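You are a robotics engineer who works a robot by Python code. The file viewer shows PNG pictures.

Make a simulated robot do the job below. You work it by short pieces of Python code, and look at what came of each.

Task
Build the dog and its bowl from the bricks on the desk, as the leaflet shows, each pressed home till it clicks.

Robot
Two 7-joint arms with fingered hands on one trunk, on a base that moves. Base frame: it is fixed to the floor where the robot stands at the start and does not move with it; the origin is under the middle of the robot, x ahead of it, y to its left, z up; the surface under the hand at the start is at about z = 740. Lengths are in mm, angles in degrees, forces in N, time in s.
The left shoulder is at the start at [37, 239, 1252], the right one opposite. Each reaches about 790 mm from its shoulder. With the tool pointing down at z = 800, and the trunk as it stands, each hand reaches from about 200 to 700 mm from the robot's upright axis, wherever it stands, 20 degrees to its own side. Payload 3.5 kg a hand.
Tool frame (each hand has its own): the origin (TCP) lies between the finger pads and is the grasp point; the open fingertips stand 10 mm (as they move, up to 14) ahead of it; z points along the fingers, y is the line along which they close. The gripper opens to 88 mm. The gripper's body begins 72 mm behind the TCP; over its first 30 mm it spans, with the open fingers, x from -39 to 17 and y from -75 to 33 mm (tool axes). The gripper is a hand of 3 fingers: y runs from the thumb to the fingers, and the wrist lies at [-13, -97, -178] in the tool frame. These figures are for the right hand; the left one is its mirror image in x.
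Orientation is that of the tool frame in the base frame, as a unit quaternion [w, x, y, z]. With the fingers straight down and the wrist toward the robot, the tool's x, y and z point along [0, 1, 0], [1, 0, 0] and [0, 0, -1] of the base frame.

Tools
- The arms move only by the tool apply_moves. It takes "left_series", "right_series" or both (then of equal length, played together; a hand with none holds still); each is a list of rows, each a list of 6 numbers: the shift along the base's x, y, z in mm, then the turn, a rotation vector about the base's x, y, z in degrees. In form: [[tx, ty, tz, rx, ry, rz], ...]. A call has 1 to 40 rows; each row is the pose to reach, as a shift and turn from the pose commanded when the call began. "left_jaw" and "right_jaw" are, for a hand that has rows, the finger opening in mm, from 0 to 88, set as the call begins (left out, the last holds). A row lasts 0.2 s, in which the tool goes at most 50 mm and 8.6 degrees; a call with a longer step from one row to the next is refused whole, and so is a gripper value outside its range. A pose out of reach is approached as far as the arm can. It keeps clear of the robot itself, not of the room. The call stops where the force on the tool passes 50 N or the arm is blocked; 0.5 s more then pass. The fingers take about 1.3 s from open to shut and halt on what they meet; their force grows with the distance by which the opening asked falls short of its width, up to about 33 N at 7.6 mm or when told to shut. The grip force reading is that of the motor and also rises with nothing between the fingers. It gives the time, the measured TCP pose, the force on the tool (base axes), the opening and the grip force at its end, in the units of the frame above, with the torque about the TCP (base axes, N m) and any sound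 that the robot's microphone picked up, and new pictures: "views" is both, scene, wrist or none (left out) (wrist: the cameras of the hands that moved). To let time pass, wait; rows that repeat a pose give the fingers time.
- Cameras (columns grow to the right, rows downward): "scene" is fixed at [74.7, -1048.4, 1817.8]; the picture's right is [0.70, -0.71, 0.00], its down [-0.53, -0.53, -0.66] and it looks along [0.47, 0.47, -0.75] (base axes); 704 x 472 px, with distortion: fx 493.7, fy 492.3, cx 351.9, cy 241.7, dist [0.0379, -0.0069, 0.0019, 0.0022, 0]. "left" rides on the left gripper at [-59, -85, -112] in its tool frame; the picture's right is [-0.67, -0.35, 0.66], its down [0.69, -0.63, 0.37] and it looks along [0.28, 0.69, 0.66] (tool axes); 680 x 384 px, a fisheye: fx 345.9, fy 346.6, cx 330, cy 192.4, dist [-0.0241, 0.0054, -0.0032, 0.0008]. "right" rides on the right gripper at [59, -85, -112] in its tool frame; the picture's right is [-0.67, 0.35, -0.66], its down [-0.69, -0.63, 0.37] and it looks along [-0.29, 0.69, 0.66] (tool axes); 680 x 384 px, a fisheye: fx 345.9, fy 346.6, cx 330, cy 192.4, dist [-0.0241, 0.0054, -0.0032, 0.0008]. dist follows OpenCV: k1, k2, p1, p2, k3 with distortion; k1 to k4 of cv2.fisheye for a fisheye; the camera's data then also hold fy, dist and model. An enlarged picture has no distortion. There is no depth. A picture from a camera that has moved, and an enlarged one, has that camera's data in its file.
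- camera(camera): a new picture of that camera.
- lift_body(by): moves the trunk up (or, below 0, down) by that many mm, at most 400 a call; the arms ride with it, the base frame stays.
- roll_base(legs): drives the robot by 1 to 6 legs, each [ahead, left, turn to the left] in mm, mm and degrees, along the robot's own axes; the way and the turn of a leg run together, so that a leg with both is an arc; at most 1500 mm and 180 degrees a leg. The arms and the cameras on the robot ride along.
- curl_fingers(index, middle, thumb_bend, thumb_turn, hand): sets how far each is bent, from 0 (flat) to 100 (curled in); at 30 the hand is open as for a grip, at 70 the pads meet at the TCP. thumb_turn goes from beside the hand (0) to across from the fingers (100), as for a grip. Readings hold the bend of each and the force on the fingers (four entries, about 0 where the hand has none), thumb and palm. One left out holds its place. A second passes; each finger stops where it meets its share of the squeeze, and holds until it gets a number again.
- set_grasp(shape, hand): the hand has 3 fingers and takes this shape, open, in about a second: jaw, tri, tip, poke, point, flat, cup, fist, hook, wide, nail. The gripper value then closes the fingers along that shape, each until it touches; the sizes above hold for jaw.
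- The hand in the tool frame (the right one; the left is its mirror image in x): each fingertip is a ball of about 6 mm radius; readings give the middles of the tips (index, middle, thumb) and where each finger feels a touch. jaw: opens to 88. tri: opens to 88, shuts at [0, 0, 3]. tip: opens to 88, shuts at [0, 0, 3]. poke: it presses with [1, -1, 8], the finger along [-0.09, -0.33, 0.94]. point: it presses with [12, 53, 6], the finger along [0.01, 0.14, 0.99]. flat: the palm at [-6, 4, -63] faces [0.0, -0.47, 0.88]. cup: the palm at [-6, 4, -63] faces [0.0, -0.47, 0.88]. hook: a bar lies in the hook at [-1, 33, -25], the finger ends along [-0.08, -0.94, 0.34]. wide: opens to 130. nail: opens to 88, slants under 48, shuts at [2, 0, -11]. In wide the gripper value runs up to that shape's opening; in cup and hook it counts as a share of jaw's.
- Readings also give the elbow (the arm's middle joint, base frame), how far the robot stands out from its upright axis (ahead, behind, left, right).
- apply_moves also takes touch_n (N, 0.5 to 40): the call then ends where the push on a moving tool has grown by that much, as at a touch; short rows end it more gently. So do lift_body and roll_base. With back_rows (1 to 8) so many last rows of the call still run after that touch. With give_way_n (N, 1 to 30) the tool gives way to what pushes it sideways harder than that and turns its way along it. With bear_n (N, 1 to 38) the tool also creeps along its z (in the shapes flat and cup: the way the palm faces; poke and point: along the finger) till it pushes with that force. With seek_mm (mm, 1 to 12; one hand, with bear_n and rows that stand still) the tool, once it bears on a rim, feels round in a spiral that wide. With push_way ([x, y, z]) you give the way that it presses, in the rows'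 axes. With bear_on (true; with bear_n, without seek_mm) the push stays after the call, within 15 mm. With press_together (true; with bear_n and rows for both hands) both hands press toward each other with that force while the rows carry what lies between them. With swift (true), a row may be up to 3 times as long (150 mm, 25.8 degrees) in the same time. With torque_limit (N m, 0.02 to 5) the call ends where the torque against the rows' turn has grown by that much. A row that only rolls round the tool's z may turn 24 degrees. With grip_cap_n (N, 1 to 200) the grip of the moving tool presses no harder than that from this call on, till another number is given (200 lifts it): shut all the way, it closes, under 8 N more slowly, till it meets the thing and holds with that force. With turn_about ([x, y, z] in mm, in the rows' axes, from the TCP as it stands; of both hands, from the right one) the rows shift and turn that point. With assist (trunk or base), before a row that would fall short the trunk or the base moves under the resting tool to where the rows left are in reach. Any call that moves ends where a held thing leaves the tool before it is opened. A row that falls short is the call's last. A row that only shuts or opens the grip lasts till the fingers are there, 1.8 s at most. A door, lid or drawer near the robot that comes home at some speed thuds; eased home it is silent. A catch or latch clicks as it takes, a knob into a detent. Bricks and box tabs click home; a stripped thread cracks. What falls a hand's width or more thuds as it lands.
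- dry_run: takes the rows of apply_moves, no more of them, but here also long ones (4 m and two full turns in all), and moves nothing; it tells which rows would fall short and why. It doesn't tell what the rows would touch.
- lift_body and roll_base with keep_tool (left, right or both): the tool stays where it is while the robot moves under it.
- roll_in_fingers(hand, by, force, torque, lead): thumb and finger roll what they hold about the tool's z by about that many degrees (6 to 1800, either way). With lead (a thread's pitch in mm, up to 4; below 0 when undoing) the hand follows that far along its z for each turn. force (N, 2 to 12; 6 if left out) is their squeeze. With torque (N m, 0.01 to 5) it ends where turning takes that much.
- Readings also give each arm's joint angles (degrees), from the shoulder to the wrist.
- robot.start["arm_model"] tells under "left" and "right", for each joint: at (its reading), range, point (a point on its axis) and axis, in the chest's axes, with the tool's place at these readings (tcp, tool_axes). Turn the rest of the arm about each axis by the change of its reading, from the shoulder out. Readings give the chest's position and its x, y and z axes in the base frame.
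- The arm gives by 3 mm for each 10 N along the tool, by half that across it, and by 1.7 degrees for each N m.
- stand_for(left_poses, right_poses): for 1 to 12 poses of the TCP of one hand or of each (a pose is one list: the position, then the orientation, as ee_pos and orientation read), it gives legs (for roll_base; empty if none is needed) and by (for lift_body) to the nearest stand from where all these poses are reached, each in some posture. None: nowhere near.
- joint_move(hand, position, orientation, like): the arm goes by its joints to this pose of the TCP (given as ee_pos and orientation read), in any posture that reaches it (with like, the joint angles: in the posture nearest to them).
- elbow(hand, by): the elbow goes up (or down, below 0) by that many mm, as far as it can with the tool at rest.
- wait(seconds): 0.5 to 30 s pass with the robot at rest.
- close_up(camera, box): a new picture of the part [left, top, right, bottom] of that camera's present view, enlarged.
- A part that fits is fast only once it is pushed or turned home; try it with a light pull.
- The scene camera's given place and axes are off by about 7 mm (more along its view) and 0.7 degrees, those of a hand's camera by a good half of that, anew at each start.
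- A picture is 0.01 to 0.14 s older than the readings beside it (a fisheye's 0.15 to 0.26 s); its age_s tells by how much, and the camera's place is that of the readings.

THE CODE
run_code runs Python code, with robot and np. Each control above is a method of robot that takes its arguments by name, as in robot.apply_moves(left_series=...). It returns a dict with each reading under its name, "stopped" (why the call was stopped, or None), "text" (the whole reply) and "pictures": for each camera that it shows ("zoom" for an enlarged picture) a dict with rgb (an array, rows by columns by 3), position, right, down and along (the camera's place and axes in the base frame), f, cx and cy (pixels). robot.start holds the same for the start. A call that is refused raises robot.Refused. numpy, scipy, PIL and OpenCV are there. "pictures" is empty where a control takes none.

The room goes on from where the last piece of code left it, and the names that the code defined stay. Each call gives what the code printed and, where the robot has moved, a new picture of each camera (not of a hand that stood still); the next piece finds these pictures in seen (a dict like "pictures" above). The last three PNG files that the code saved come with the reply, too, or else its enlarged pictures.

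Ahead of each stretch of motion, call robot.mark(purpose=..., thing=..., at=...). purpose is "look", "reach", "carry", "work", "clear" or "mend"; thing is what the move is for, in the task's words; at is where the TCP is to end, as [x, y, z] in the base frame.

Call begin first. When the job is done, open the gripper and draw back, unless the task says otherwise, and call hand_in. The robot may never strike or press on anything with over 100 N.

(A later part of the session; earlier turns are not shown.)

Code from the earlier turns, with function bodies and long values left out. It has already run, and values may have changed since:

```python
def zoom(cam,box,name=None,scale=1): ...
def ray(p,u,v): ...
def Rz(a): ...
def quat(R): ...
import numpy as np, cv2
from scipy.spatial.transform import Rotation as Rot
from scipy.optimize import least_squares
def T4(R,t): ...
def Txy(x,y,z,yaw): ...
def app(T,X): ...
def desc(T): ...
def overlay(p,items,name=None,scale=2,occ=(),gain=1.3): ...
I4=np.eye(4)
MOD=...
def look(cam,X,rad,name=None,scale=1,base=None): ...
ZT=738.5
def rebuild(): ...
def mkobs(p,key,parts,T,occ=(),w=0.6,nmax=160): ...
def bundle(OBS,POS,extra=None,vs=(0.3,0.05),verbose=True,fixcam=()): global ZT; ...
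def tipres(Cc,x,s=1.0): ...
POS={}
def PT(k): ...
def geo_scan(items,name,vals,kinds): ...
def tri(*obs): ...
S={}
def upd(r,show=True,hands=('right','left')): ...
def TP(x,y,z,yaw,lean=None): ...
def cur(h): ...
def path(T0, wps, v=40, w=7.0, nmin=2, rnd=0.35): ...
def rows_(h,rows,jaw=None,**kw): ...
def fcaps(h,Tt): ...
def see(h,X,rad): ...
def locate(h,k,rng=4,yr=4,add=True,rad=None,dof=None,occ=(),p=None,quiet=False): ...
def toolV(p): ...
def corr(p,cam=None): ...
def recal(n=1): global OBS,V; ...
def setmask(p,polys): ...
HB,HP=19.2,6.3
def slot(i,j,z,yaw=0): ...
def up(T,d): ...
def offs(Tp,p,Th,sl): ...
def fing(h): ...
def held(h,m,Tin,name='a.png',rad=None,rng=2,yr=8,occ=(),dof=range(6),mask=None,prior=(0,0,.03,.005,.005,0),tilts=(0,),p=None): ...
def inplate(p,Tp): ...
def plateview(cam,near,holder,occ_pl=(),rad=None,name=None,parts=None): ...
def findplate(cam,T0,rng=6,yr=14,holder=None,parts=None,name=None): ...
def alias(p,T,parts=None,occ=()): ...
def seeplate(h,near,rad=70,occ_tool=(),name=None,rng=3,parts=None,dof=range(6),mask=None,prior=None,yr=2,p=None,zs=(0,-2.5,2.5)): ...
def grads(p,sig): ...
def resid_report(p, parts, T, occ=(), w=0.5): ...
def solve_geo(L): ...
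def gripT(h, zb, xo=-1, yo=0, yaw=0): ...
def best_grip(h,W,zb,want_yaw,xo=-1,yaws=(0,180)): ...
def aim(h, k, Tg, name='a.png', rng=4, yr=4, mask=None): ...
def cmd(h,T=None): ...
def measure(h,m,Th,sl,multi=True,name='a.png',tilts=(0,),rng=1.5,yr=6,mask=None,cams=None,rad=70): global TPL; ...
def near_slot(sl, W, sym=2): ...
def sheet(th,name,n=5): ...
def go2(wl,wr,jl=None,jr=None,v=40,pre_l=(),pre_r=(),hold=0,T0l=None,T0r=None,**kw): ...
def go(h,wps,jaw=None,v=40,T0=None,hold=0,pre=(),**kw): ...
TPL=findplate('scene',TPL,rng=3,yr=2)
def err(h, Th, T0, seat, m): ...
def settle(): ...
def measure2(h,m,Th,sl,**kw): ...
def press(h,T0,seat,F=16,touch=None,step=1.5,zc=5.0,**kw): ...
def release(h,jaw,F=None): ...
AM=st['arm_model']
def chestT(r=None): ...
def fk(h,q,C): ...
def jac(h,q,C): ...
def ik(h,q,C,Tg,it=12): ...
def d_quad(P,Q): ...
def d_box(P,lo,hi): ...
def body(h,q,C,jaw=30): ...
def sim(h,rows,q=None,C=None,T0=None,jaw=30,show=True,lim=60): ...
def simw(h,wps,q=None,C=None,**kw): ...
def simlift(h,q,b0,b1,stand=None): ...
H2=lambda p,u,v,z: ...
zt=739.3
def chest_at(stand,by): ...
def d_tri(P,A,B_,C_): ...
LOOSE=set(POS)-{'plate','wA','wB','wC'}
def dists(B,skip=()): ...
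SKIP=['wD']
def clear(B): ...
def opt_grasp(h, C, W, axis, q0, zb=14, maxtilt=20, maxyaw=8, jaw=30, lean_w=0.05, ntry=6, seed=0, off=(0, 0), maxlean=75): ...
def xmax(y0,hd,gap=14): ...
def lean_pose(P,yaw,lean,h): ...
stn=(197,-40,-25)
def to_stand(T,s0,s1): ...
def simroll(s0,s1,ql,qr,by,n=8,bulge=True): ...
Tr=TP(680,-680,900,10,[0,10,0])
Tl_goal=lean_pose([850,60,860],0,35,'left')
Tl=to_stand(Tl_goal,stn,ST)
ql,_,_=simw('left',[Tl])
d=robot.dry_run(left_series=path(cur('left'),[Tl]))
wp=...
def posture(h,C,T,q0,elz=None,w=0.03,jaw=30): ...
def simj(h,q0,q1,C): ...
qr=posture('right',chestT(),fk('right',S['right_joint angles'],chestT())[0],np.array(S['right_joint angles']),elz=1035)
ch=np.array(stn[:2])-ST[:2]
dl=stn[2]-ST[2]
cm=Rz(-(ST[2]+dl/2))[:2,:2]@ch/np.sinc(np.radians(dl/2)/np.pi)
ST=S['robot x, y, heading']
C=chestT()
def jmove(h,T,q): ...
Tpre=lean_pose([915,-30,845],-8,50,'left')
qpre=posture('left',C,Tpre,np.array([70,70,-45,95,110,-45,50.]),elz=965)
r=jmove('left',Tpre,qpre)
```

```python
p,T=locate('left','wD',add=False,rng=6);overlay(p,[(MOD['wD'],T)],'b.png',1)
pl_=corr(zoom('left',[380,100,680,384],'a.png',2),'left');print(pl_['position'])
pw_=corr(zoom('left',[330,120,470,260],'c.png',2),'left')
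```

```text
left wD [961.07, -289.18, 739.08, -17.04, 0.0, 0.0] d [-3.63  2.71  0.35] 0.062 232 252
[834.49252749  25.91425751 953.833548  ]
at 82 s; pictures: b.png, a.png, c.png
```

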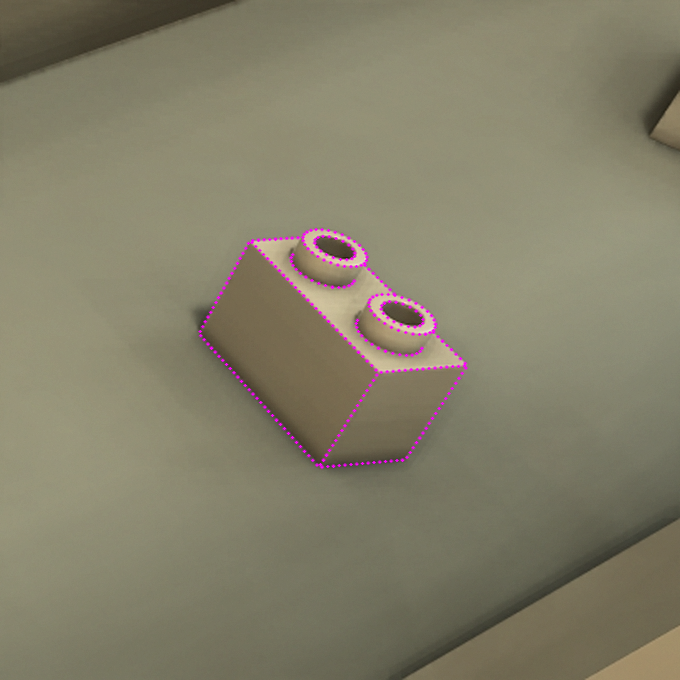

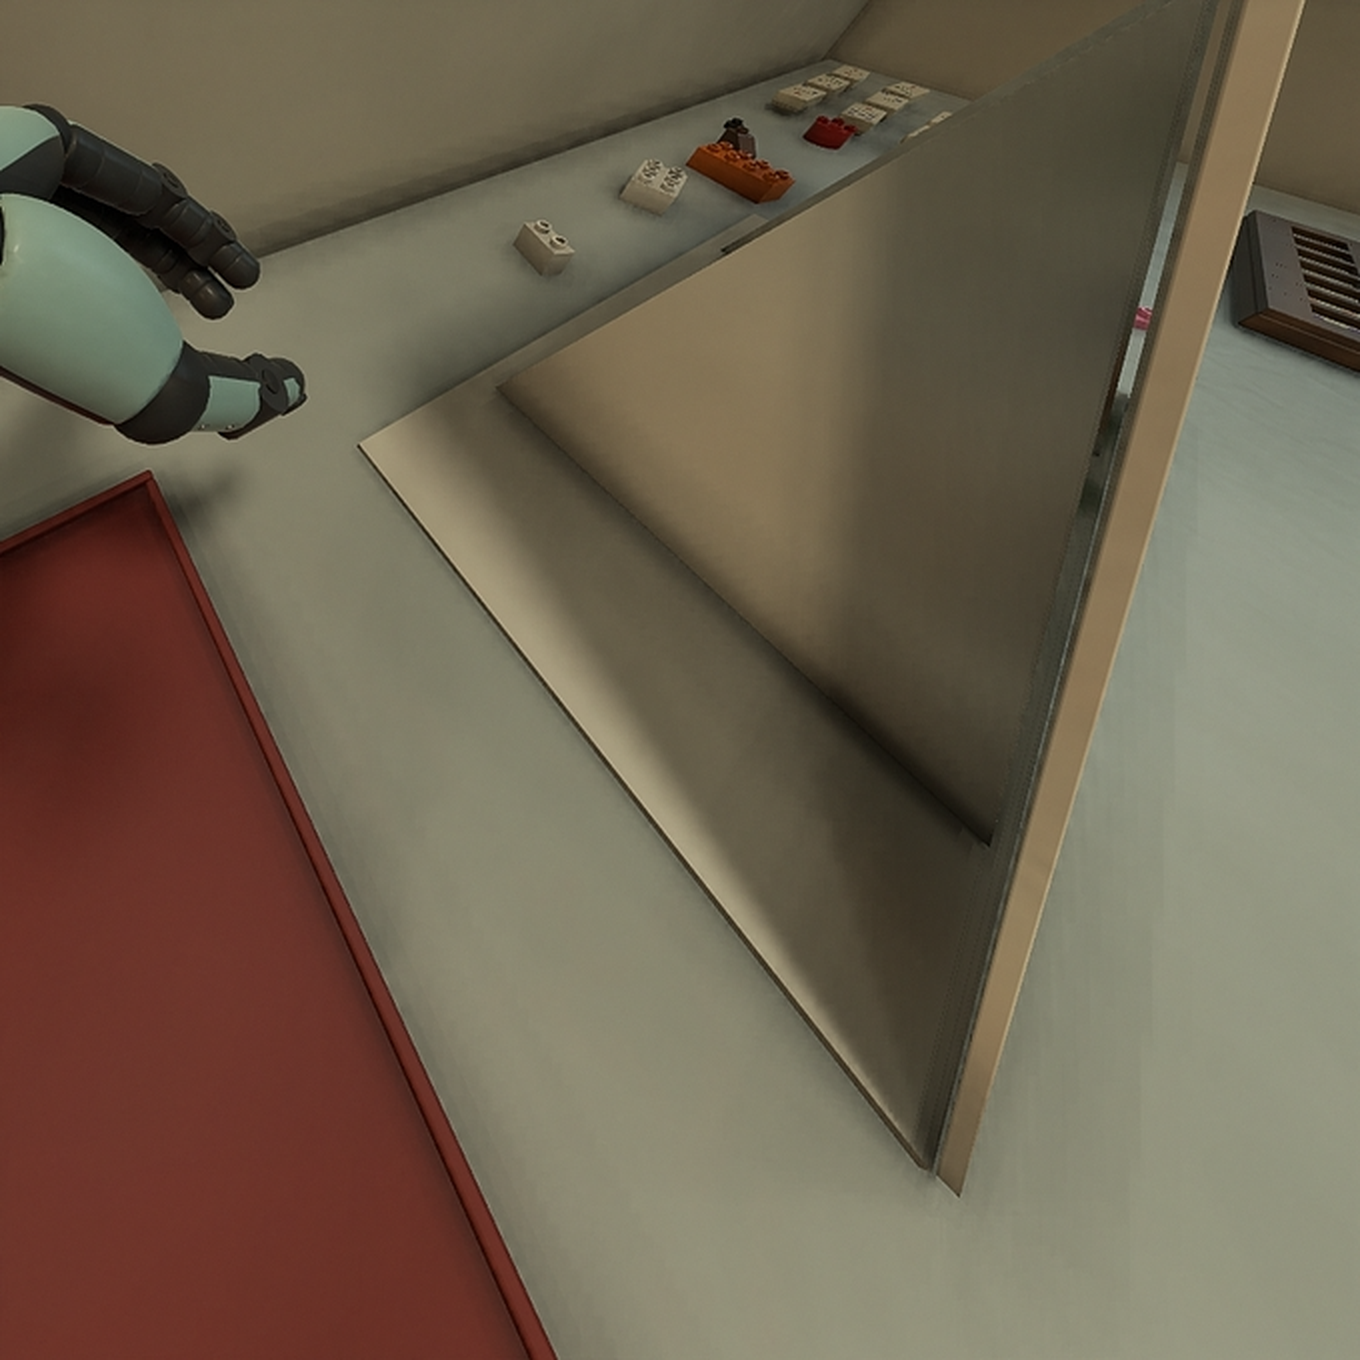

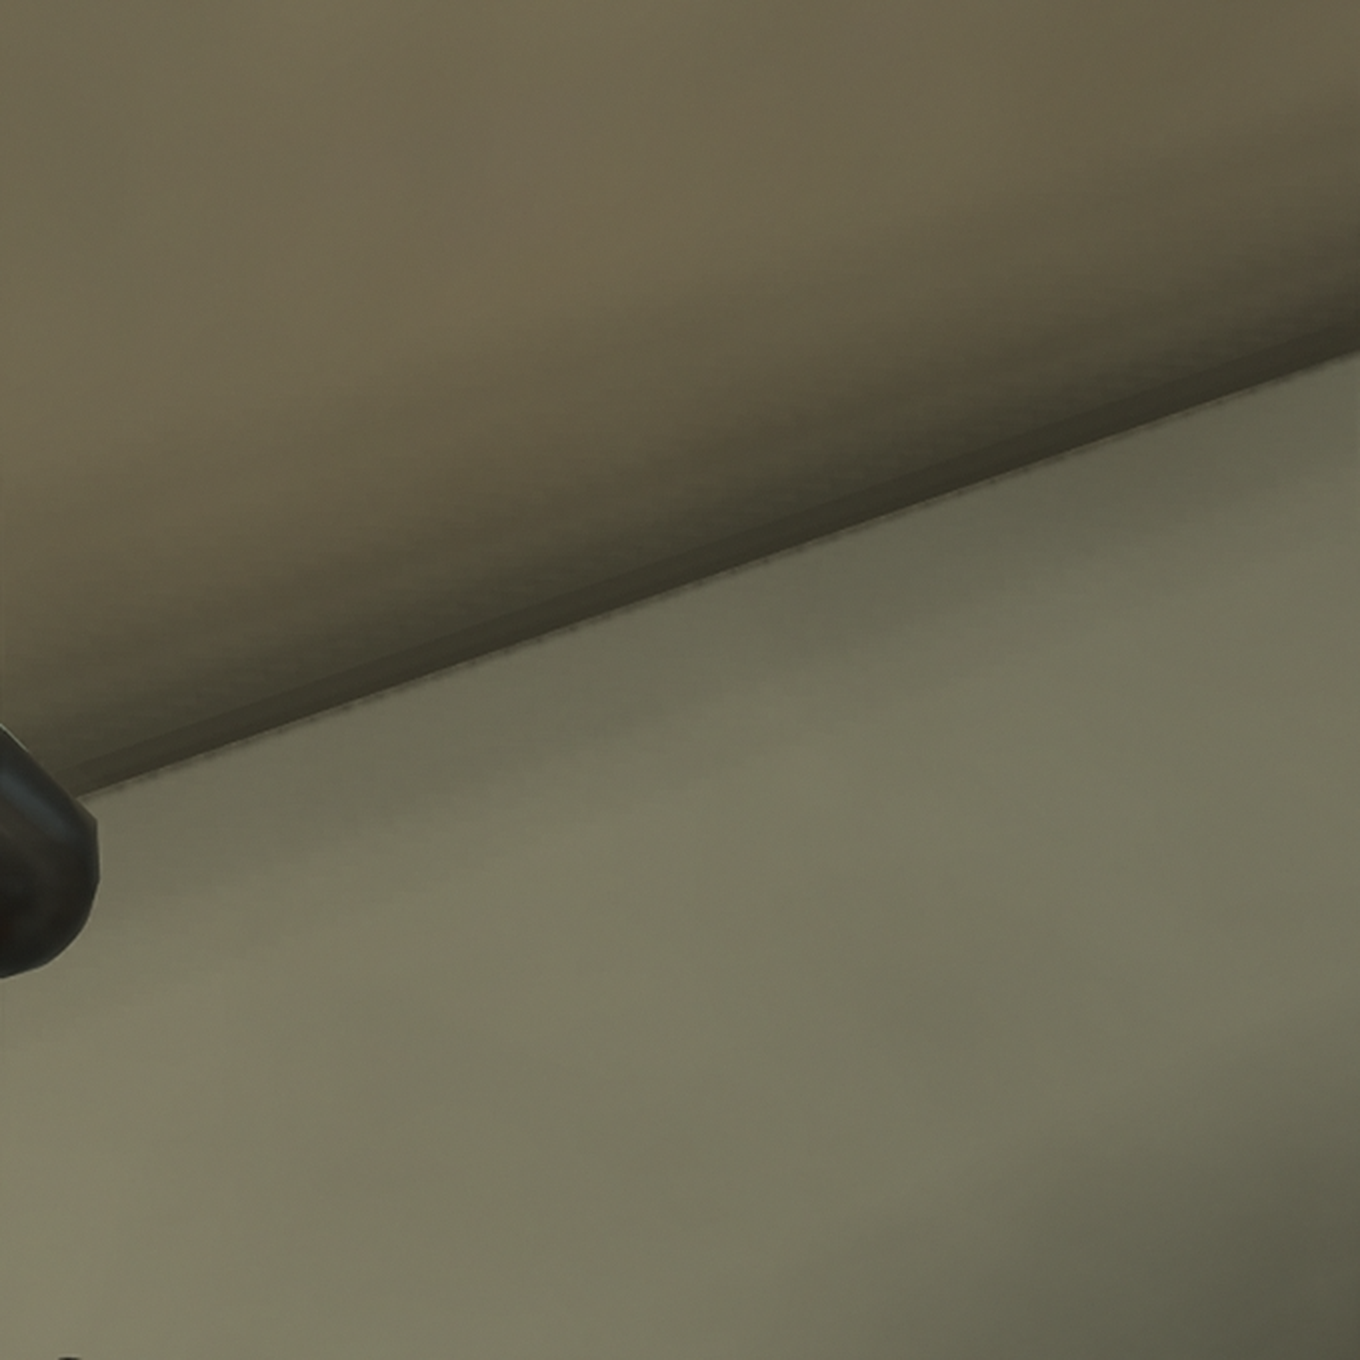

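```python
f0=H2(pl_,500,388,zt+2);f1=H2(pl_,992,845,zt+2);print('prop foot',f0,f1,'base corner',H2(pl_,360,445,zt+2),'sheet corner',H2(pl_,960,1197,zt))
n=np.cross(f0-f1,[0,0,1]);n/=np.linalg.norm(n)
for uv in((900,160),(1190,5)):
    d_=ray(pl_,uv[0]/2,uv[1]/2);t=(f0-pl_['position'])@n/(d_@n);print('prop edge',pl_['position']+t*d_)
print('desk back edge',H2(pw_,80,797,zt),H2(pw_,1358,352,zt),H2(pw_,1358,325,zt))
POS['wD']=np.array([962,-289.6,-16.8])
for yw,ln in ((-17,54),(-20,54),(-22,54),(-20,58),(-23,58),(-20,62)):
    wp=[lean_pose([966,-130,812],yw+5,ln,'left'),lean_pose([968,-215,790],yw+1,ln,'left'),lean_pose([968,-272,772],yw,ln,'left'),lean_pose([963,-287.5,755],yw,ln,'left')]
    print(yw,ln,end=' ');simw('left',wp,jaw=44,lim=35)
```

```text
prop foot [ 899.48916278 -178.7581766   741.3       ] [ 723.90210421 -185.51435236  741.3       ] base corner [906.42106598 -93.82513571 741.3       ] sheet corner [ 711.3973164  -104.67375385  739.3       ]
prop edge [ 853.24605032 -180.53750247  900.01079868]
prop edge [ 839.77939212 -181.05566771  941.1277298 ]
desk back edge [1034.91195835 -114.12878503  739.3       ] [1045.62759221 -318.69656267  739.3       ] [1050.57722792 -324.10983781  739.3       ]
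-17 54 left ikerr 0.2 elbow [718.  95. 853.] wrist [ 915. -115.  849.] q [ 80.  41. -43.  59.  92. -37.  53.] {'leaflet': (28, 'forearm'), 'props': (14, 'wrist'), 'wall': (17, 'finger'), 'desk': (33, 'hand')}
-20 54 left ikerr 0.2 elbow [717.  88. 853.] wrist [ 924. -112.  849.] q [ 80.  40. -41.  55.  99. -40.  44.] {'leaflet': (30, 'forearm'), 'props': (20, 'camera'), 'wall': (14, 'finger'), 'desk': (33, 'hand')}
-22 54 left ikerr 0.1 elbow [717.  82. 854.] wrist [ 930. -111.  849.] q [ 81.  39. -39.  52. 103. -43.  39.] {'leaflet': (32, 'forearm'), 'props': (22, 'camera'), 'wall': (12, 'finger'), 'desk': (33, 'hand')}
-20 58 left ikerr 0.2 elbow [714.  88. 845.] wrist [ 926. -106.  839.] q [ 79.  39. -38.  54. 104. -39.  39.] {'props': (18, 'camera'), 'wall': (13, 'finger'), 'desk': (28, 'hand')}
-23 58 left ikerr 0.1 elbow [714.  79. 847.] wrist [ 935. -105.  839.] q [ 80.  37. -36.  50. 110. -43.  32.] {'props': (21, 'camera'), 'wall': (11, 'finger'), 'desk': (28, 'hand')}
-20 62 left ikerr 0.2 elbow [710.  87. 837.] wrist [ 928. -101.  827.] q [ 77.  37. -35.  53. 108. -38.  34.] {'props': (16, 'camera'), 'wall': (13, 'finger'), 'desk': (21, 'hand'), 'tray': (32, 'upperarm')}
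at 82 s; pictures: none, as the robot has not moved
```

```python
yw,ln=-19,54
Tgr=lean_pose([963,-288.0,ZT+17],yw,ln,'left')
wp=[lean_pose([966,-130,812],yw+5,ln,'left'),lean_pose([968,-215,795],yw+1,ln,'left'),lean_pose([967,-272,778],yw,ln,'left')]
simw('left',wp+[Tgr],jaw=44,lim=35)
robot.mark(purpose='reach',thing='white 1x2 brick (fourth leg, behind the leaflet)',at=Tgr[:3,3].round().tolist())
r=go('left',wp,jaw=46,v=24);print(r['left_joint angles'],r['chest position'])
settle();fing('left')
T0,Bw=aim('left','wD',I4)
print(clear(body('left',S['left_joint angles'],chestT(),46)[0]))
```

```text
left ikerr 0.2 elbow [718.  90. 853.] wrist [ 921. -113.  850.] q [ 80.  40. -41.  56.  97. -39.  47.] {'leaflet': (29, 'forearm'), 'props': (19, 'camera'), 'wall': (15, 'finger'), 'desk': (33, 'hand')}
t 85.0 stopped None
  left [966.3, -273.1, 777.3] [-18.8   0.4 -53.9] F [0.0, 0.7, -0.4] T [-0.03, 0.02, -0.01] w 44.9 g 0.1 elb [719.8, 105.6, 861.6]
  > left joints allow a turn about the tool's z of : [40.0, -70.0]
[80.4, 43.5, -40.3, 60.3, 96.8, -42.3, 51.1] [282.5, -80.0, 966.8]
  tips [[-4.8, 28.9, 2.3], [8.9, 28.8, 4.7], [-0.1, -30.7, 3.1]] touch [[-4.5, 7.8, 2.9], [10.9, 7.9, 2.3], [0.7, -7.6, 2.9]] ff [0.0, 0.0, 0.0, 0.0, 0.1, 0.1] bend [49.0, 49.0, 50.0, 100.0]
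wD [960.67, -290.39, 739.91, -16.52, 0.0, 0.0] d [-1.33 -0.79  1.19] 0.037 202 206
{'leaflet': (32, 'forearm'), 'props': (22, 'camera'), 'wall': (21, 'finger'), 'bin': (571, 'shoulder'), 'cart': (533, 'shoulder'), 'desk': (57, 'hand'), 'dice': (485, 'finger'), 'domR': (505, 'finger'), 'tray': (63, 'upperarm'), 'w23': (131, 'finger'), 'e2': (391, 'finger'), 'tile': (148, 'forearm'), 'o1': (428, 'finger'), 'br': (195, 'upperarm'), 'ear2': (317, 'finger'), 'L2': (115, 'upperarm'), 'o2': (250, 'finger'), 'tail': (544, 'finger'), 'pink': (364, 'finger'), 'ear1': (145, 'shoulder'), 'red': (450, 'finger'), 'L1': (91, 'upperarm'), 'blue': (271, 'upperarm'), 'e1': (367, 'finger'), 'o3': (777, 'finger'), 'build': (224, 'shoulder')}
at 85 s; pictures: scene, left, a.png
```

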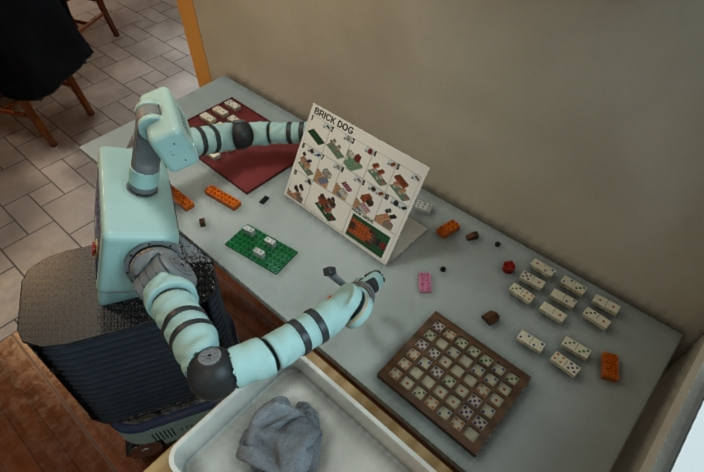

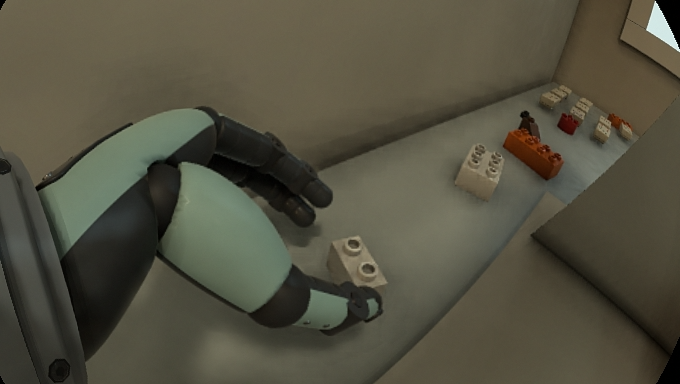

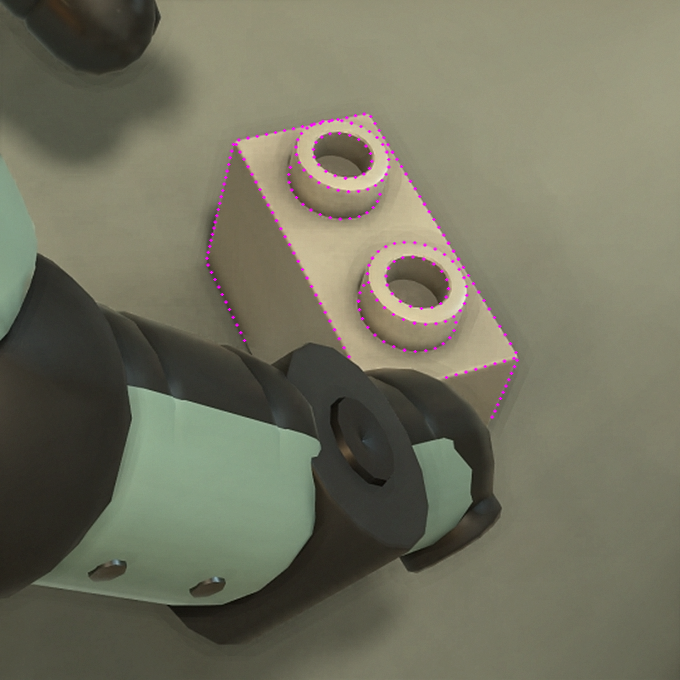

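```python
h='left';k='wD';m=MOD[k]
P=app(Bw,[0.7,1.9,17.0]);Tgr=lean_pose(P,-18,54,'left')
wp=[up(Tgr,7)@T4(np.eye(3),[0,0,-3]),Tgr]
r=go(h,wp,T0=T0,v=8,touch_n=3);fing(h)
r=rows_(h,[[0,0,0]],jaw=0,grip_cap_n=10);fing(h)
settle()
Th,ph=held(h,m,np.linalg.inv(Tgr)@Bw,rng=2,yr=6)
```

```text
t 87.3 stopped None
  left [964.9, -289.9, 755.3] [-18.4  -0.  -54.1] F [-0.1, 0.1, 0.9] T [0.0, 0.0, 0.02] w 44.9 g 0.0 elb [718.5, 93.5, 855.0]
  > left_touch : [None, [12.1, 27.9, 10.4], None]
  > left joints allow a turn about the tool's z of : [40.0, -60.0]
  tips [[-4.8, 28.9, 2.3], [8.9, 28.8, 4.7], [-0.1, -30.7, 3.1]] touch [None, [12.1, 27.9, 10.4], None] ff [0.1, 0.6, 0.0, 0.0, 0.0, 0.0] bend [49.0, 49.0, 50.0, 100.0]
t 89.0 stopped None
  left [964.8, -289.9, 755.2] [-18.4  -0.  -54.1] F [0.6, -0.3, 0.7] T [0.01, -0.05, 0.0] w 27.0 g 7.4 elb [718.5, 93.5, 855.0]
  > left_mean force : [0.12, 0.05, 1.1]
  > left_touch : [[-4.3, 14.5, 3.1], [10.3, 14.6, 5.5], [0.0, -17.0, 2.0]]
  > right_mean force : [0.08, 0.04, -0.05]
  > left joints allow a turn about the tool's z of : [40.0, -60.0]
  tips [[-4.8, 19.2, 2.7], [9.1, 19.1, 3.5], [-1.4, -21.7, 2.1]] touch [[-4.3, 14.5, 3.1], [10.3, 14.6, 5.5], [0.0, -17.0, 2.0]] ff [3.7, 4.0, 0.1, 0.0, 6.6, 0.1] bend [58.0, 59.0, 56.0, 100.0]
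held: world [961.49, -290.6, 738.7, -16.47, 1.31, 0.38] tool [12.86, -0.34, 11.49, 87.91, 0.75, -125.56] 0.038 167 174 0.0548
at 90 s; pictures: scene, left, a.png
```

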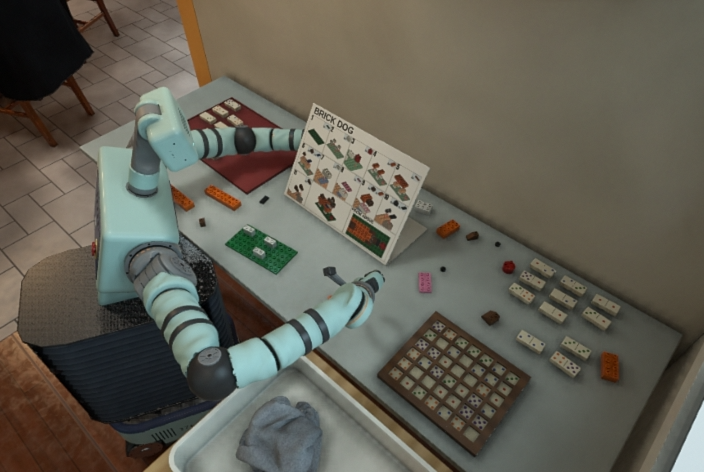

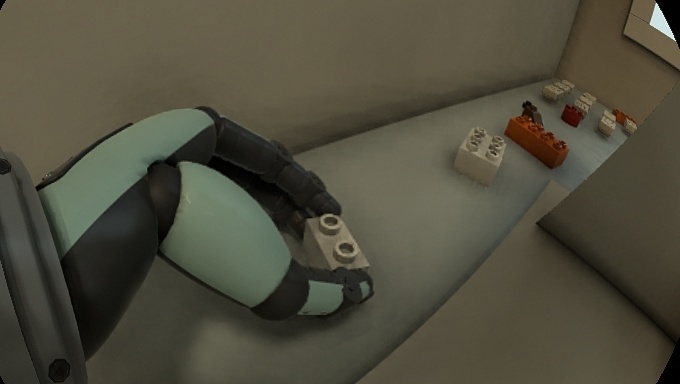

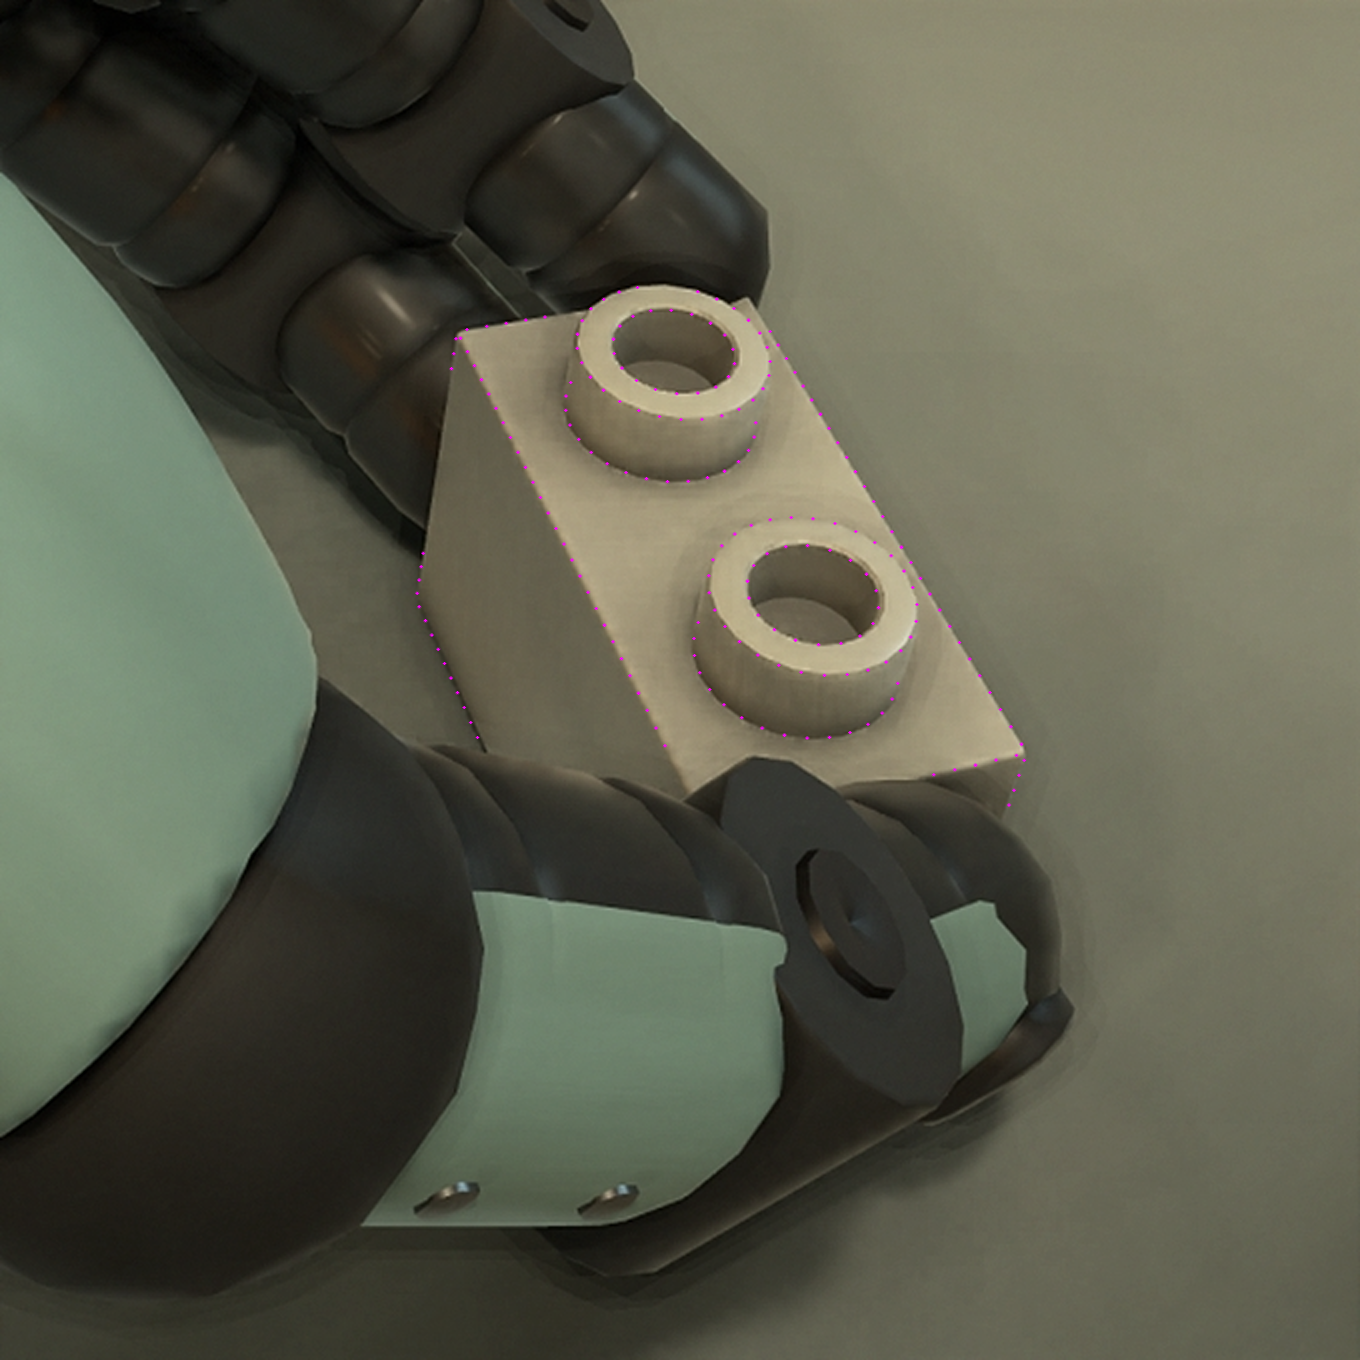

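```python
LOOSE.discard('wD')
robot.mark(purpose='carry',thing='white 1x2 brick (fourth leg)',at=[610,-130,756])
c0=cur(h)
wp=[lean_pose([966,-280,778],-19,54,h),lean_pose([968,-205,797],-18,54,h),lean_pose([962,-110,815],-16,54,h),lean_pose([890,20,835],-18,54,h)]
q_,w,me=simw(h,wp,jaw=30,lim=35)
W3=(110,-150,0)
simroll(ST,W3,q_,np.array(S['right_joint angles']),-260,10)
C3=chest_at(W3,-260)
Bx=Txy(610,-130,ZT+0.3,-45);Tx=Bx@np.linalg.inv(Th)
q2,w,me=simw(h,[up(Tx,45),Tx],q_,C3,jaw=46,lim=35)
Tg=gripT(h,17.5,-1,0,0);T3=max([Bx@np.linalg.inv(gripT(h,17.5,-1,0,a)) for a in(0,180)],key=lambda T:T[0,1])
q3,w,me=simw(h,[up(Tx,40),up(T3,35),T3],q2,C3,lim=35)
T4_=max([TPL@slot(1.5,1,HP)@np.linalg.inv(gripT(h,17.5,-1,0,a)) for a in(0,180)],key=lambda T:T[0,1])
q4,w,me=simw(h,[up(T3,50),up(T4_,45),up(T4_,8)],q3,C3,lim=35)
r=go(h,wp,v=28);fing(h)
```

```text
left ikerr 0.0 elbow [608. 356. 927.] wrist [845. 194. 929.] q [ 25.  87.  -1.  98. 134. -44.  34.] {'leaflet': (28, 'forearm'), 'props': (20, 'camera'), 'wall': (15, 'finger')}
roll {('left', 'tray'): (49, 'finger')}
left ikerr 0.1 elbow [461. 257. 810.] wrist [655.  47. 847.] q [ 62.  50. -39. 102. 126. -64.  30.] {'desk': (21, 'upperarm'), 'tray': (24, 'hand'), 'tile': (24, 'hand'), 'br': (6, 'upperarm'), 'L2': (21, 'forearm'), 'L1': (25, 'finger'), 'build': (30, 'finger')}
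left ikerr 12.8 elbow [ 492.  -10. 1154.] wrist [ 533. -190.  934.] q [ 154.   20. -126.  109.  121.  -77.  171.] {'desk': (24, 'upperarm'), 'tray': (30, 'hand'), 'tile': (27, 'finger'), 'br': (8, 'upperarm'), 'L2': (25, 'forearm'), 'L1': (32, 'finger'), 'build': (27, 'finger')}
left ikerr 6.5 elbow [ 427.  -44. 1203.] wrist [ 394. -174.  949.] q [ 168.   15. -117.  133.  102.  -64.  171.] {'tile': (30, 'finger'), 'build': (11, 'finger')}
t 92.7 stopped None
  left [888.4, 21.4, 835.9] [-17.5  -0.4 -54.1] F [1.1, -0.3, -0.7] T [-0.02, -0.03, -0.01] w 26.6 g 7.5 elb [603.1, 362.1, 935.8]
  > left_touch : [[-5.8, 14.8, 3.2], [9.4, 13.8, 4.8], [-0.3, -17.7, 1.6]]
  > left joints allow a turn about the tool's z of : [80.0, -110.0]
  tips [[-4.8, 19.2, 2.7], [9.5, 18.2, 3.8], [-1.3, -21.2, 1.8]] touch [[-5.8, 14.8, 3.2], [9.4, 13.8, 4.8], [-0.3, -17.7, 1.6]] ff [3.8, 2.9, 0.1, 0.0, 6.6, 0.1] bend [59.0, 59.0, 57.0, 100.0]
at 93 s; pictures: scene, left
```

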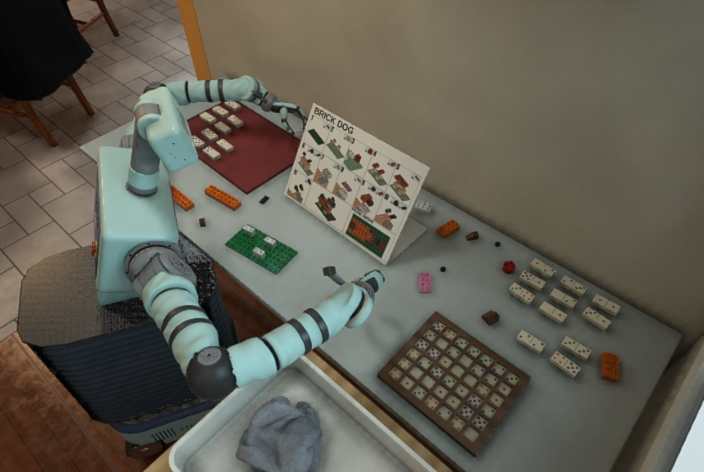

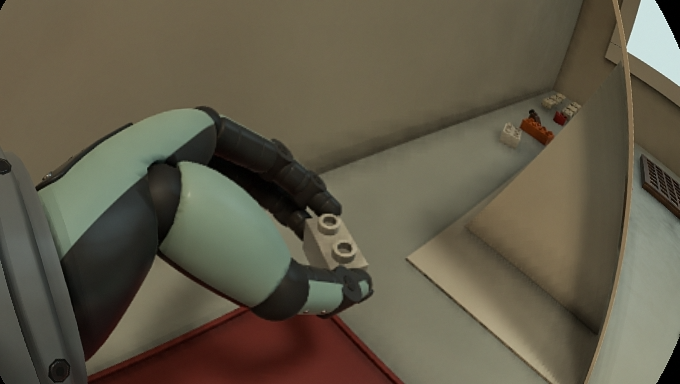

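```python
def legs_to(s1):
    s0=S['robot x, y, heading'];ch=np.array(s1[:2],float)-s0[:2];dl=s1[2]-s0[2]
    cm=Rz(-(s0[2]+dl/2))[:2,:2]@ch/np.sinc(np.radians(dl/2)/np.pi);return [[round(float(cm[0]),1),round(float(cm[1]),1),round(float(dl),1)]]
def roll(s1,**kw):
    global ST
    r=upd(robot.roll_base(legs=legs_to(s1),**kw));ST=r['robot x, y, heading'];print(' stand',ST);return r
def BY(): return -324-S['trunk travel left (down, up)'][0]
def lift(to,keep='both'):
    a={'by':float(to-BY())}
    if keep: a['keep_tool']=keep
    r=upd(robot.lift_body(**a));print(' by',BY(),r['chest position']);return r
W3=(125,-190,0)
for b_ in(-60,-100):
    print('== by',b_)
    ql=simlift('left',np.array(S['left_joint angles']),-260,b_,W3);qr=simlift('right',np.array(S['right_joint angles']),-260,b_,W3);C3=chest_at(W3,b_)
    for yx in(-45,-60):
        Bx=Txy(612,-132,ZT+0.3,yx);Tx=Bx@np.linalg.inv(Th)
        q2,w,me=simw(h,[up(Tx,45),Tx],ql,C3,jaw=46,lim=25)
        T3=max([Bx@np.linalg.inv(gripT(h,17.5,-1,0,a)) for a in(0,180)],key=lambda T:T[0,1])
        q3,w,me=simw(h,[up(Tx,40),up(T3,35),T3],q2,C3,lim=25)
        q4,w,me=simw(h,[up(T3,50),up(T4_,45),up(T4_,8)],q3,C3,lim=25)
```

```text
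== by -60
left lift ikerr 0.1 elbow [ 338.  236. 1014.] q [ 35.  45. -20.  49. 130. -53.  -1.] {'tray': (57, 'finger')}
right lift ikerr 0.0 elbow [ 347. -658. 1084.] q [ 45.  61. -50.  65. 140. -47.  -5.] {}
left ikerr 0.1 elbow [413.  70. 997.] wrist [657.  45. 847.] q [ 51.  15. -34.  24. 135. -86. -22.] {'tray': (24, 'hand'), 'tile': (24, 'hand')}
left ikerr 0.1 elbow [372.  44. 956.] wrist [ 535. -192.  934.] q [  43.    9.  -53.   76.   41. -122.  143.] {}
left ikerr 0.1 elbow [340. 109. 940.] wrist [ 394. -174.  949.] q [  36.   20.  -69.  108.   39. -120.  130.] {'build': (12, 'finger')}
left ikerr 23.1 elbow [ 439.   26. 1032.] wrist [672.  28. 864.] q [ 61.   9. -37.   6. 140. -99. -29.] {'build': (24, 'finger')}
left ikerr 1065.6 elbow [ 230.  -47. 1507.] wrist [ 325. -127. 1767.] q [ 169.   18.    2.    3.  103. -110. -171.] {}
left ikerr 1263.7 elbow [ 220.  133. 1506.] wrist [ 303.  229. 1764.] q [ 169.   53.   -5.    3.   86.  -81. -171.] {}
== by -100
left lift ikerr 0.0 elbow [327. 268. 987.] q [ 33.  53. -21.  64. 128. -49.   9.] {'tray': (57, 'finger')}
right lift ikerr 0.0 elbow [ 345. -681. 1071.] q [ 47.  69. -50.  75. 139. -45.   1.] {}
left ikerr 0.2 elbow [398. 132. 939.] wrist [656.  45. 847.] q [ 46.  26. -38.  53. 133. -79.  -7.] {'tray': (24, 'hand'), 'tile': (24, 'hand')}
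left ikerr 0.1 elbow [410.  66. 935.] wrist [ 535. -192.  934.] q [  51.   15.  -58.   87.   60. -136.  158.] {}
left ikerr 0.2 elbow [391. 113. 926.] wrist [ 394. -174.  949.] q [  47.   23.  -73.  117.   55. -134.  146.] {'build': (12, 'finger')}
left ikerr 0.1 elbow [448.  58. 980.] wrist [701.  28. 847.] q [  60.   15.  -38.   22.  143. -103.  -17.] {'tile': (21, 'finger')}
left ikerr 0.2 elbow [415.  96. 944.] wrist [ 522. -170.  934.] q [  52.   21.  -62.   93.   54. -123.  141.] {}
left ikerr 0.1 elbow [384. 112. 920.] wrist [ 394. -174.  949.] q [  45.   23.  -72.  117.   54. -134.  144.] {'build': (12, 'finger')}
at 93 s; pictures: none, as the robot has not moved
```

```python
robot.mark(purpose='carry',thing='white 1x2 brick (fourth leg)',at=[612,-132,756])
simroll(ST,W3,np.array(S['left_joint angles']),np.array(S['right_joint angles']),-260,10)
roll(W3);lift(-100);settle();fing(h)
Th,ph=held(h,m,Th,rng=1.5,yr=0,name='b.png')
Bx=Txy(612,-132,ZT+0.3,-53);Tx=Bx@np.linalg.inv(Th)
Trv=TP(590,-440,880,40)
q2,w,me=simw(h,[up(Tx,50),up(Tx,8)],jaw=30,lim=25);simw('right',Trv,lim=40)
assert me<3 and min(v[0] for v in w.values())>12
r=go2([up(Tx,50),up(Tx,8)],Trv)
r=rows_(h,[[0,0,-d] for d in(3,5,7,8.5,10,11.5,13)],touch_n=2.5);fing(h)
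```

```text
roll {}
t 95.0 stopped None
  right [695.0, -501.0, 859.9] [ 9.2 -0.1 39.8] F [-0.1, 0.0, 0.2] T [0.0, -0.02, -0.02] w 29.2 g 0.0 elb [338.3, -714.5, 1023.8]
  left [721.0, 158.1, 837.4] [  7.7  -0.1 -54.2] F [0.0, 0.8, 0.5] T [-0.02, 0.02, 0.01] w 25.7 g 7.2 elb [316.4, 346.6, 934.7]
  > left_touch : [[-5.4, 15.2, 2.9], [9.5, 14.3, 3.7], [0.5, -17.6, 3.0]]
 stand [119.3, -191.9, 0.2]
t 98.0 stopped None
  right [694.9, -502.0, 859.3] [ 9.2 -0.1 39.8] F [-0.6, -0.3, -0.1] T [0.04, 0.01, 0.02] w 29.2 g 0.0 elb [342.7, -680.1, 1070.7]
  left [719.8, 159.3, 836.8] [  7.7  -0.1 -54.2] F [0.7, -0.4, 0.0] T [0.0, 0.01, 0.01] w 27.2 g 6.7 elb [321.6, 272.9, 985.4]
  > left_touch : [[-5.2, 15.1, 3.5], [8.9, 14.3, 3.4], [-0.8, -16.9, 2.2]]
 by -100.0 [139.5, -189.7, 1147.4]
  tips [[-5.2, 17.6, 3.0], [9.1, 17.5, 3.9], [-1.0, -20.6, 1.5]] touch [[-4.4, 14.3, 3.1], [9.2, 14.6, 4.3], [-0.2, -17.6, 1.8]] ff [3.8, 2.6, 0.1, 0.0, 6.2, 0.0] bend [59.0, 59.0, 56.0, 100.0]
held: world [718.06, 157.72, 820.66, 9.3, 2.04, -1.26] tool [12.56, -0.34, 11.46, 87.16, 0.0, -127.06] 0.033 159 160 0.0556
left ikerr 0.2 elbow [417. 110. 955.] wrist [677.  38. 857.] q [ 52.  23. -38.  44. 137. -89. -10.] {}
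right ikerr 0.1 elbow [ 325. -701. 1143.] wrist [ 524. -512. 1058.] q [ 57.  83. -64. 118.  83. -43.  26.] {}
t 101.9 stopped None
  left [613.6, -130.7, 762.2] [-54.7  -2.1 -53. ] F [-0.3, 0.0, 0.7] T [0.04, -0.04, 0.01] w 26.3 g 7.0 elb [412.1, 113.2, 950.3]
  right [588.8, -440.1, 881.4] [39.9  0.   0.1] F [-0.5, -0.2, 1.1] T [0.02, 0.02, -0.02] w 29.2 g 0.0 elb [319.4, -704.9, 1143.4]
  > left_touch : [[-4.8, 14.6, 3.2], [9.5, 13.7, 4.0], [-1.0, -17.1, 2.4]]
  > left joints allow a turn about the tool's z of : [10.0, -130.0]
  > right joints allow a turn about the tool's z of : [90.0, -260.0]
t 103.7 stopped stopped in row 6 (left hand): the force on the tool changed by as much as was asked; the commanded pose now lies on the row's line, as far along as the tool got
  left [612.6, -131.0, 755.1] [-54.7  -2.1 -53. ] F [-0.3, -0.1, 0.4] T [0.04, 0.02, 0.0] w 27.4 g 8.4 elb [413.9, 104.7, 950.3]
  > left_touch : [[-5.1, 15.2, 3.3], [8.6, 14.7, 4.8], [-1.7, -17.3, 1.4]]
  > left joints allow a turn about the tool's z of : [10.0, -130.0]
  > stopped in row 6 (left hand) : the force on the tool changed by as much as was asked; the commanded pose now lies on the row's line, as far along as the tool got
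  tips [[-4.5, 17.4, 3.1], [9.1, 17.5, 3.9], [-1.0, -20.6, 1.5]] touch [[-5.1, 15.2, 3.3], [8.6, 14.7, 4.8], [-1.7, -17.3, 1.4]] ff [4.4, 2.9, 0.0, 0.0, 7.0, 0.0] bend [59.0, 59.0, 56.0, 100.0]
at 104 s; pictures: scene, right, left, b.png
```

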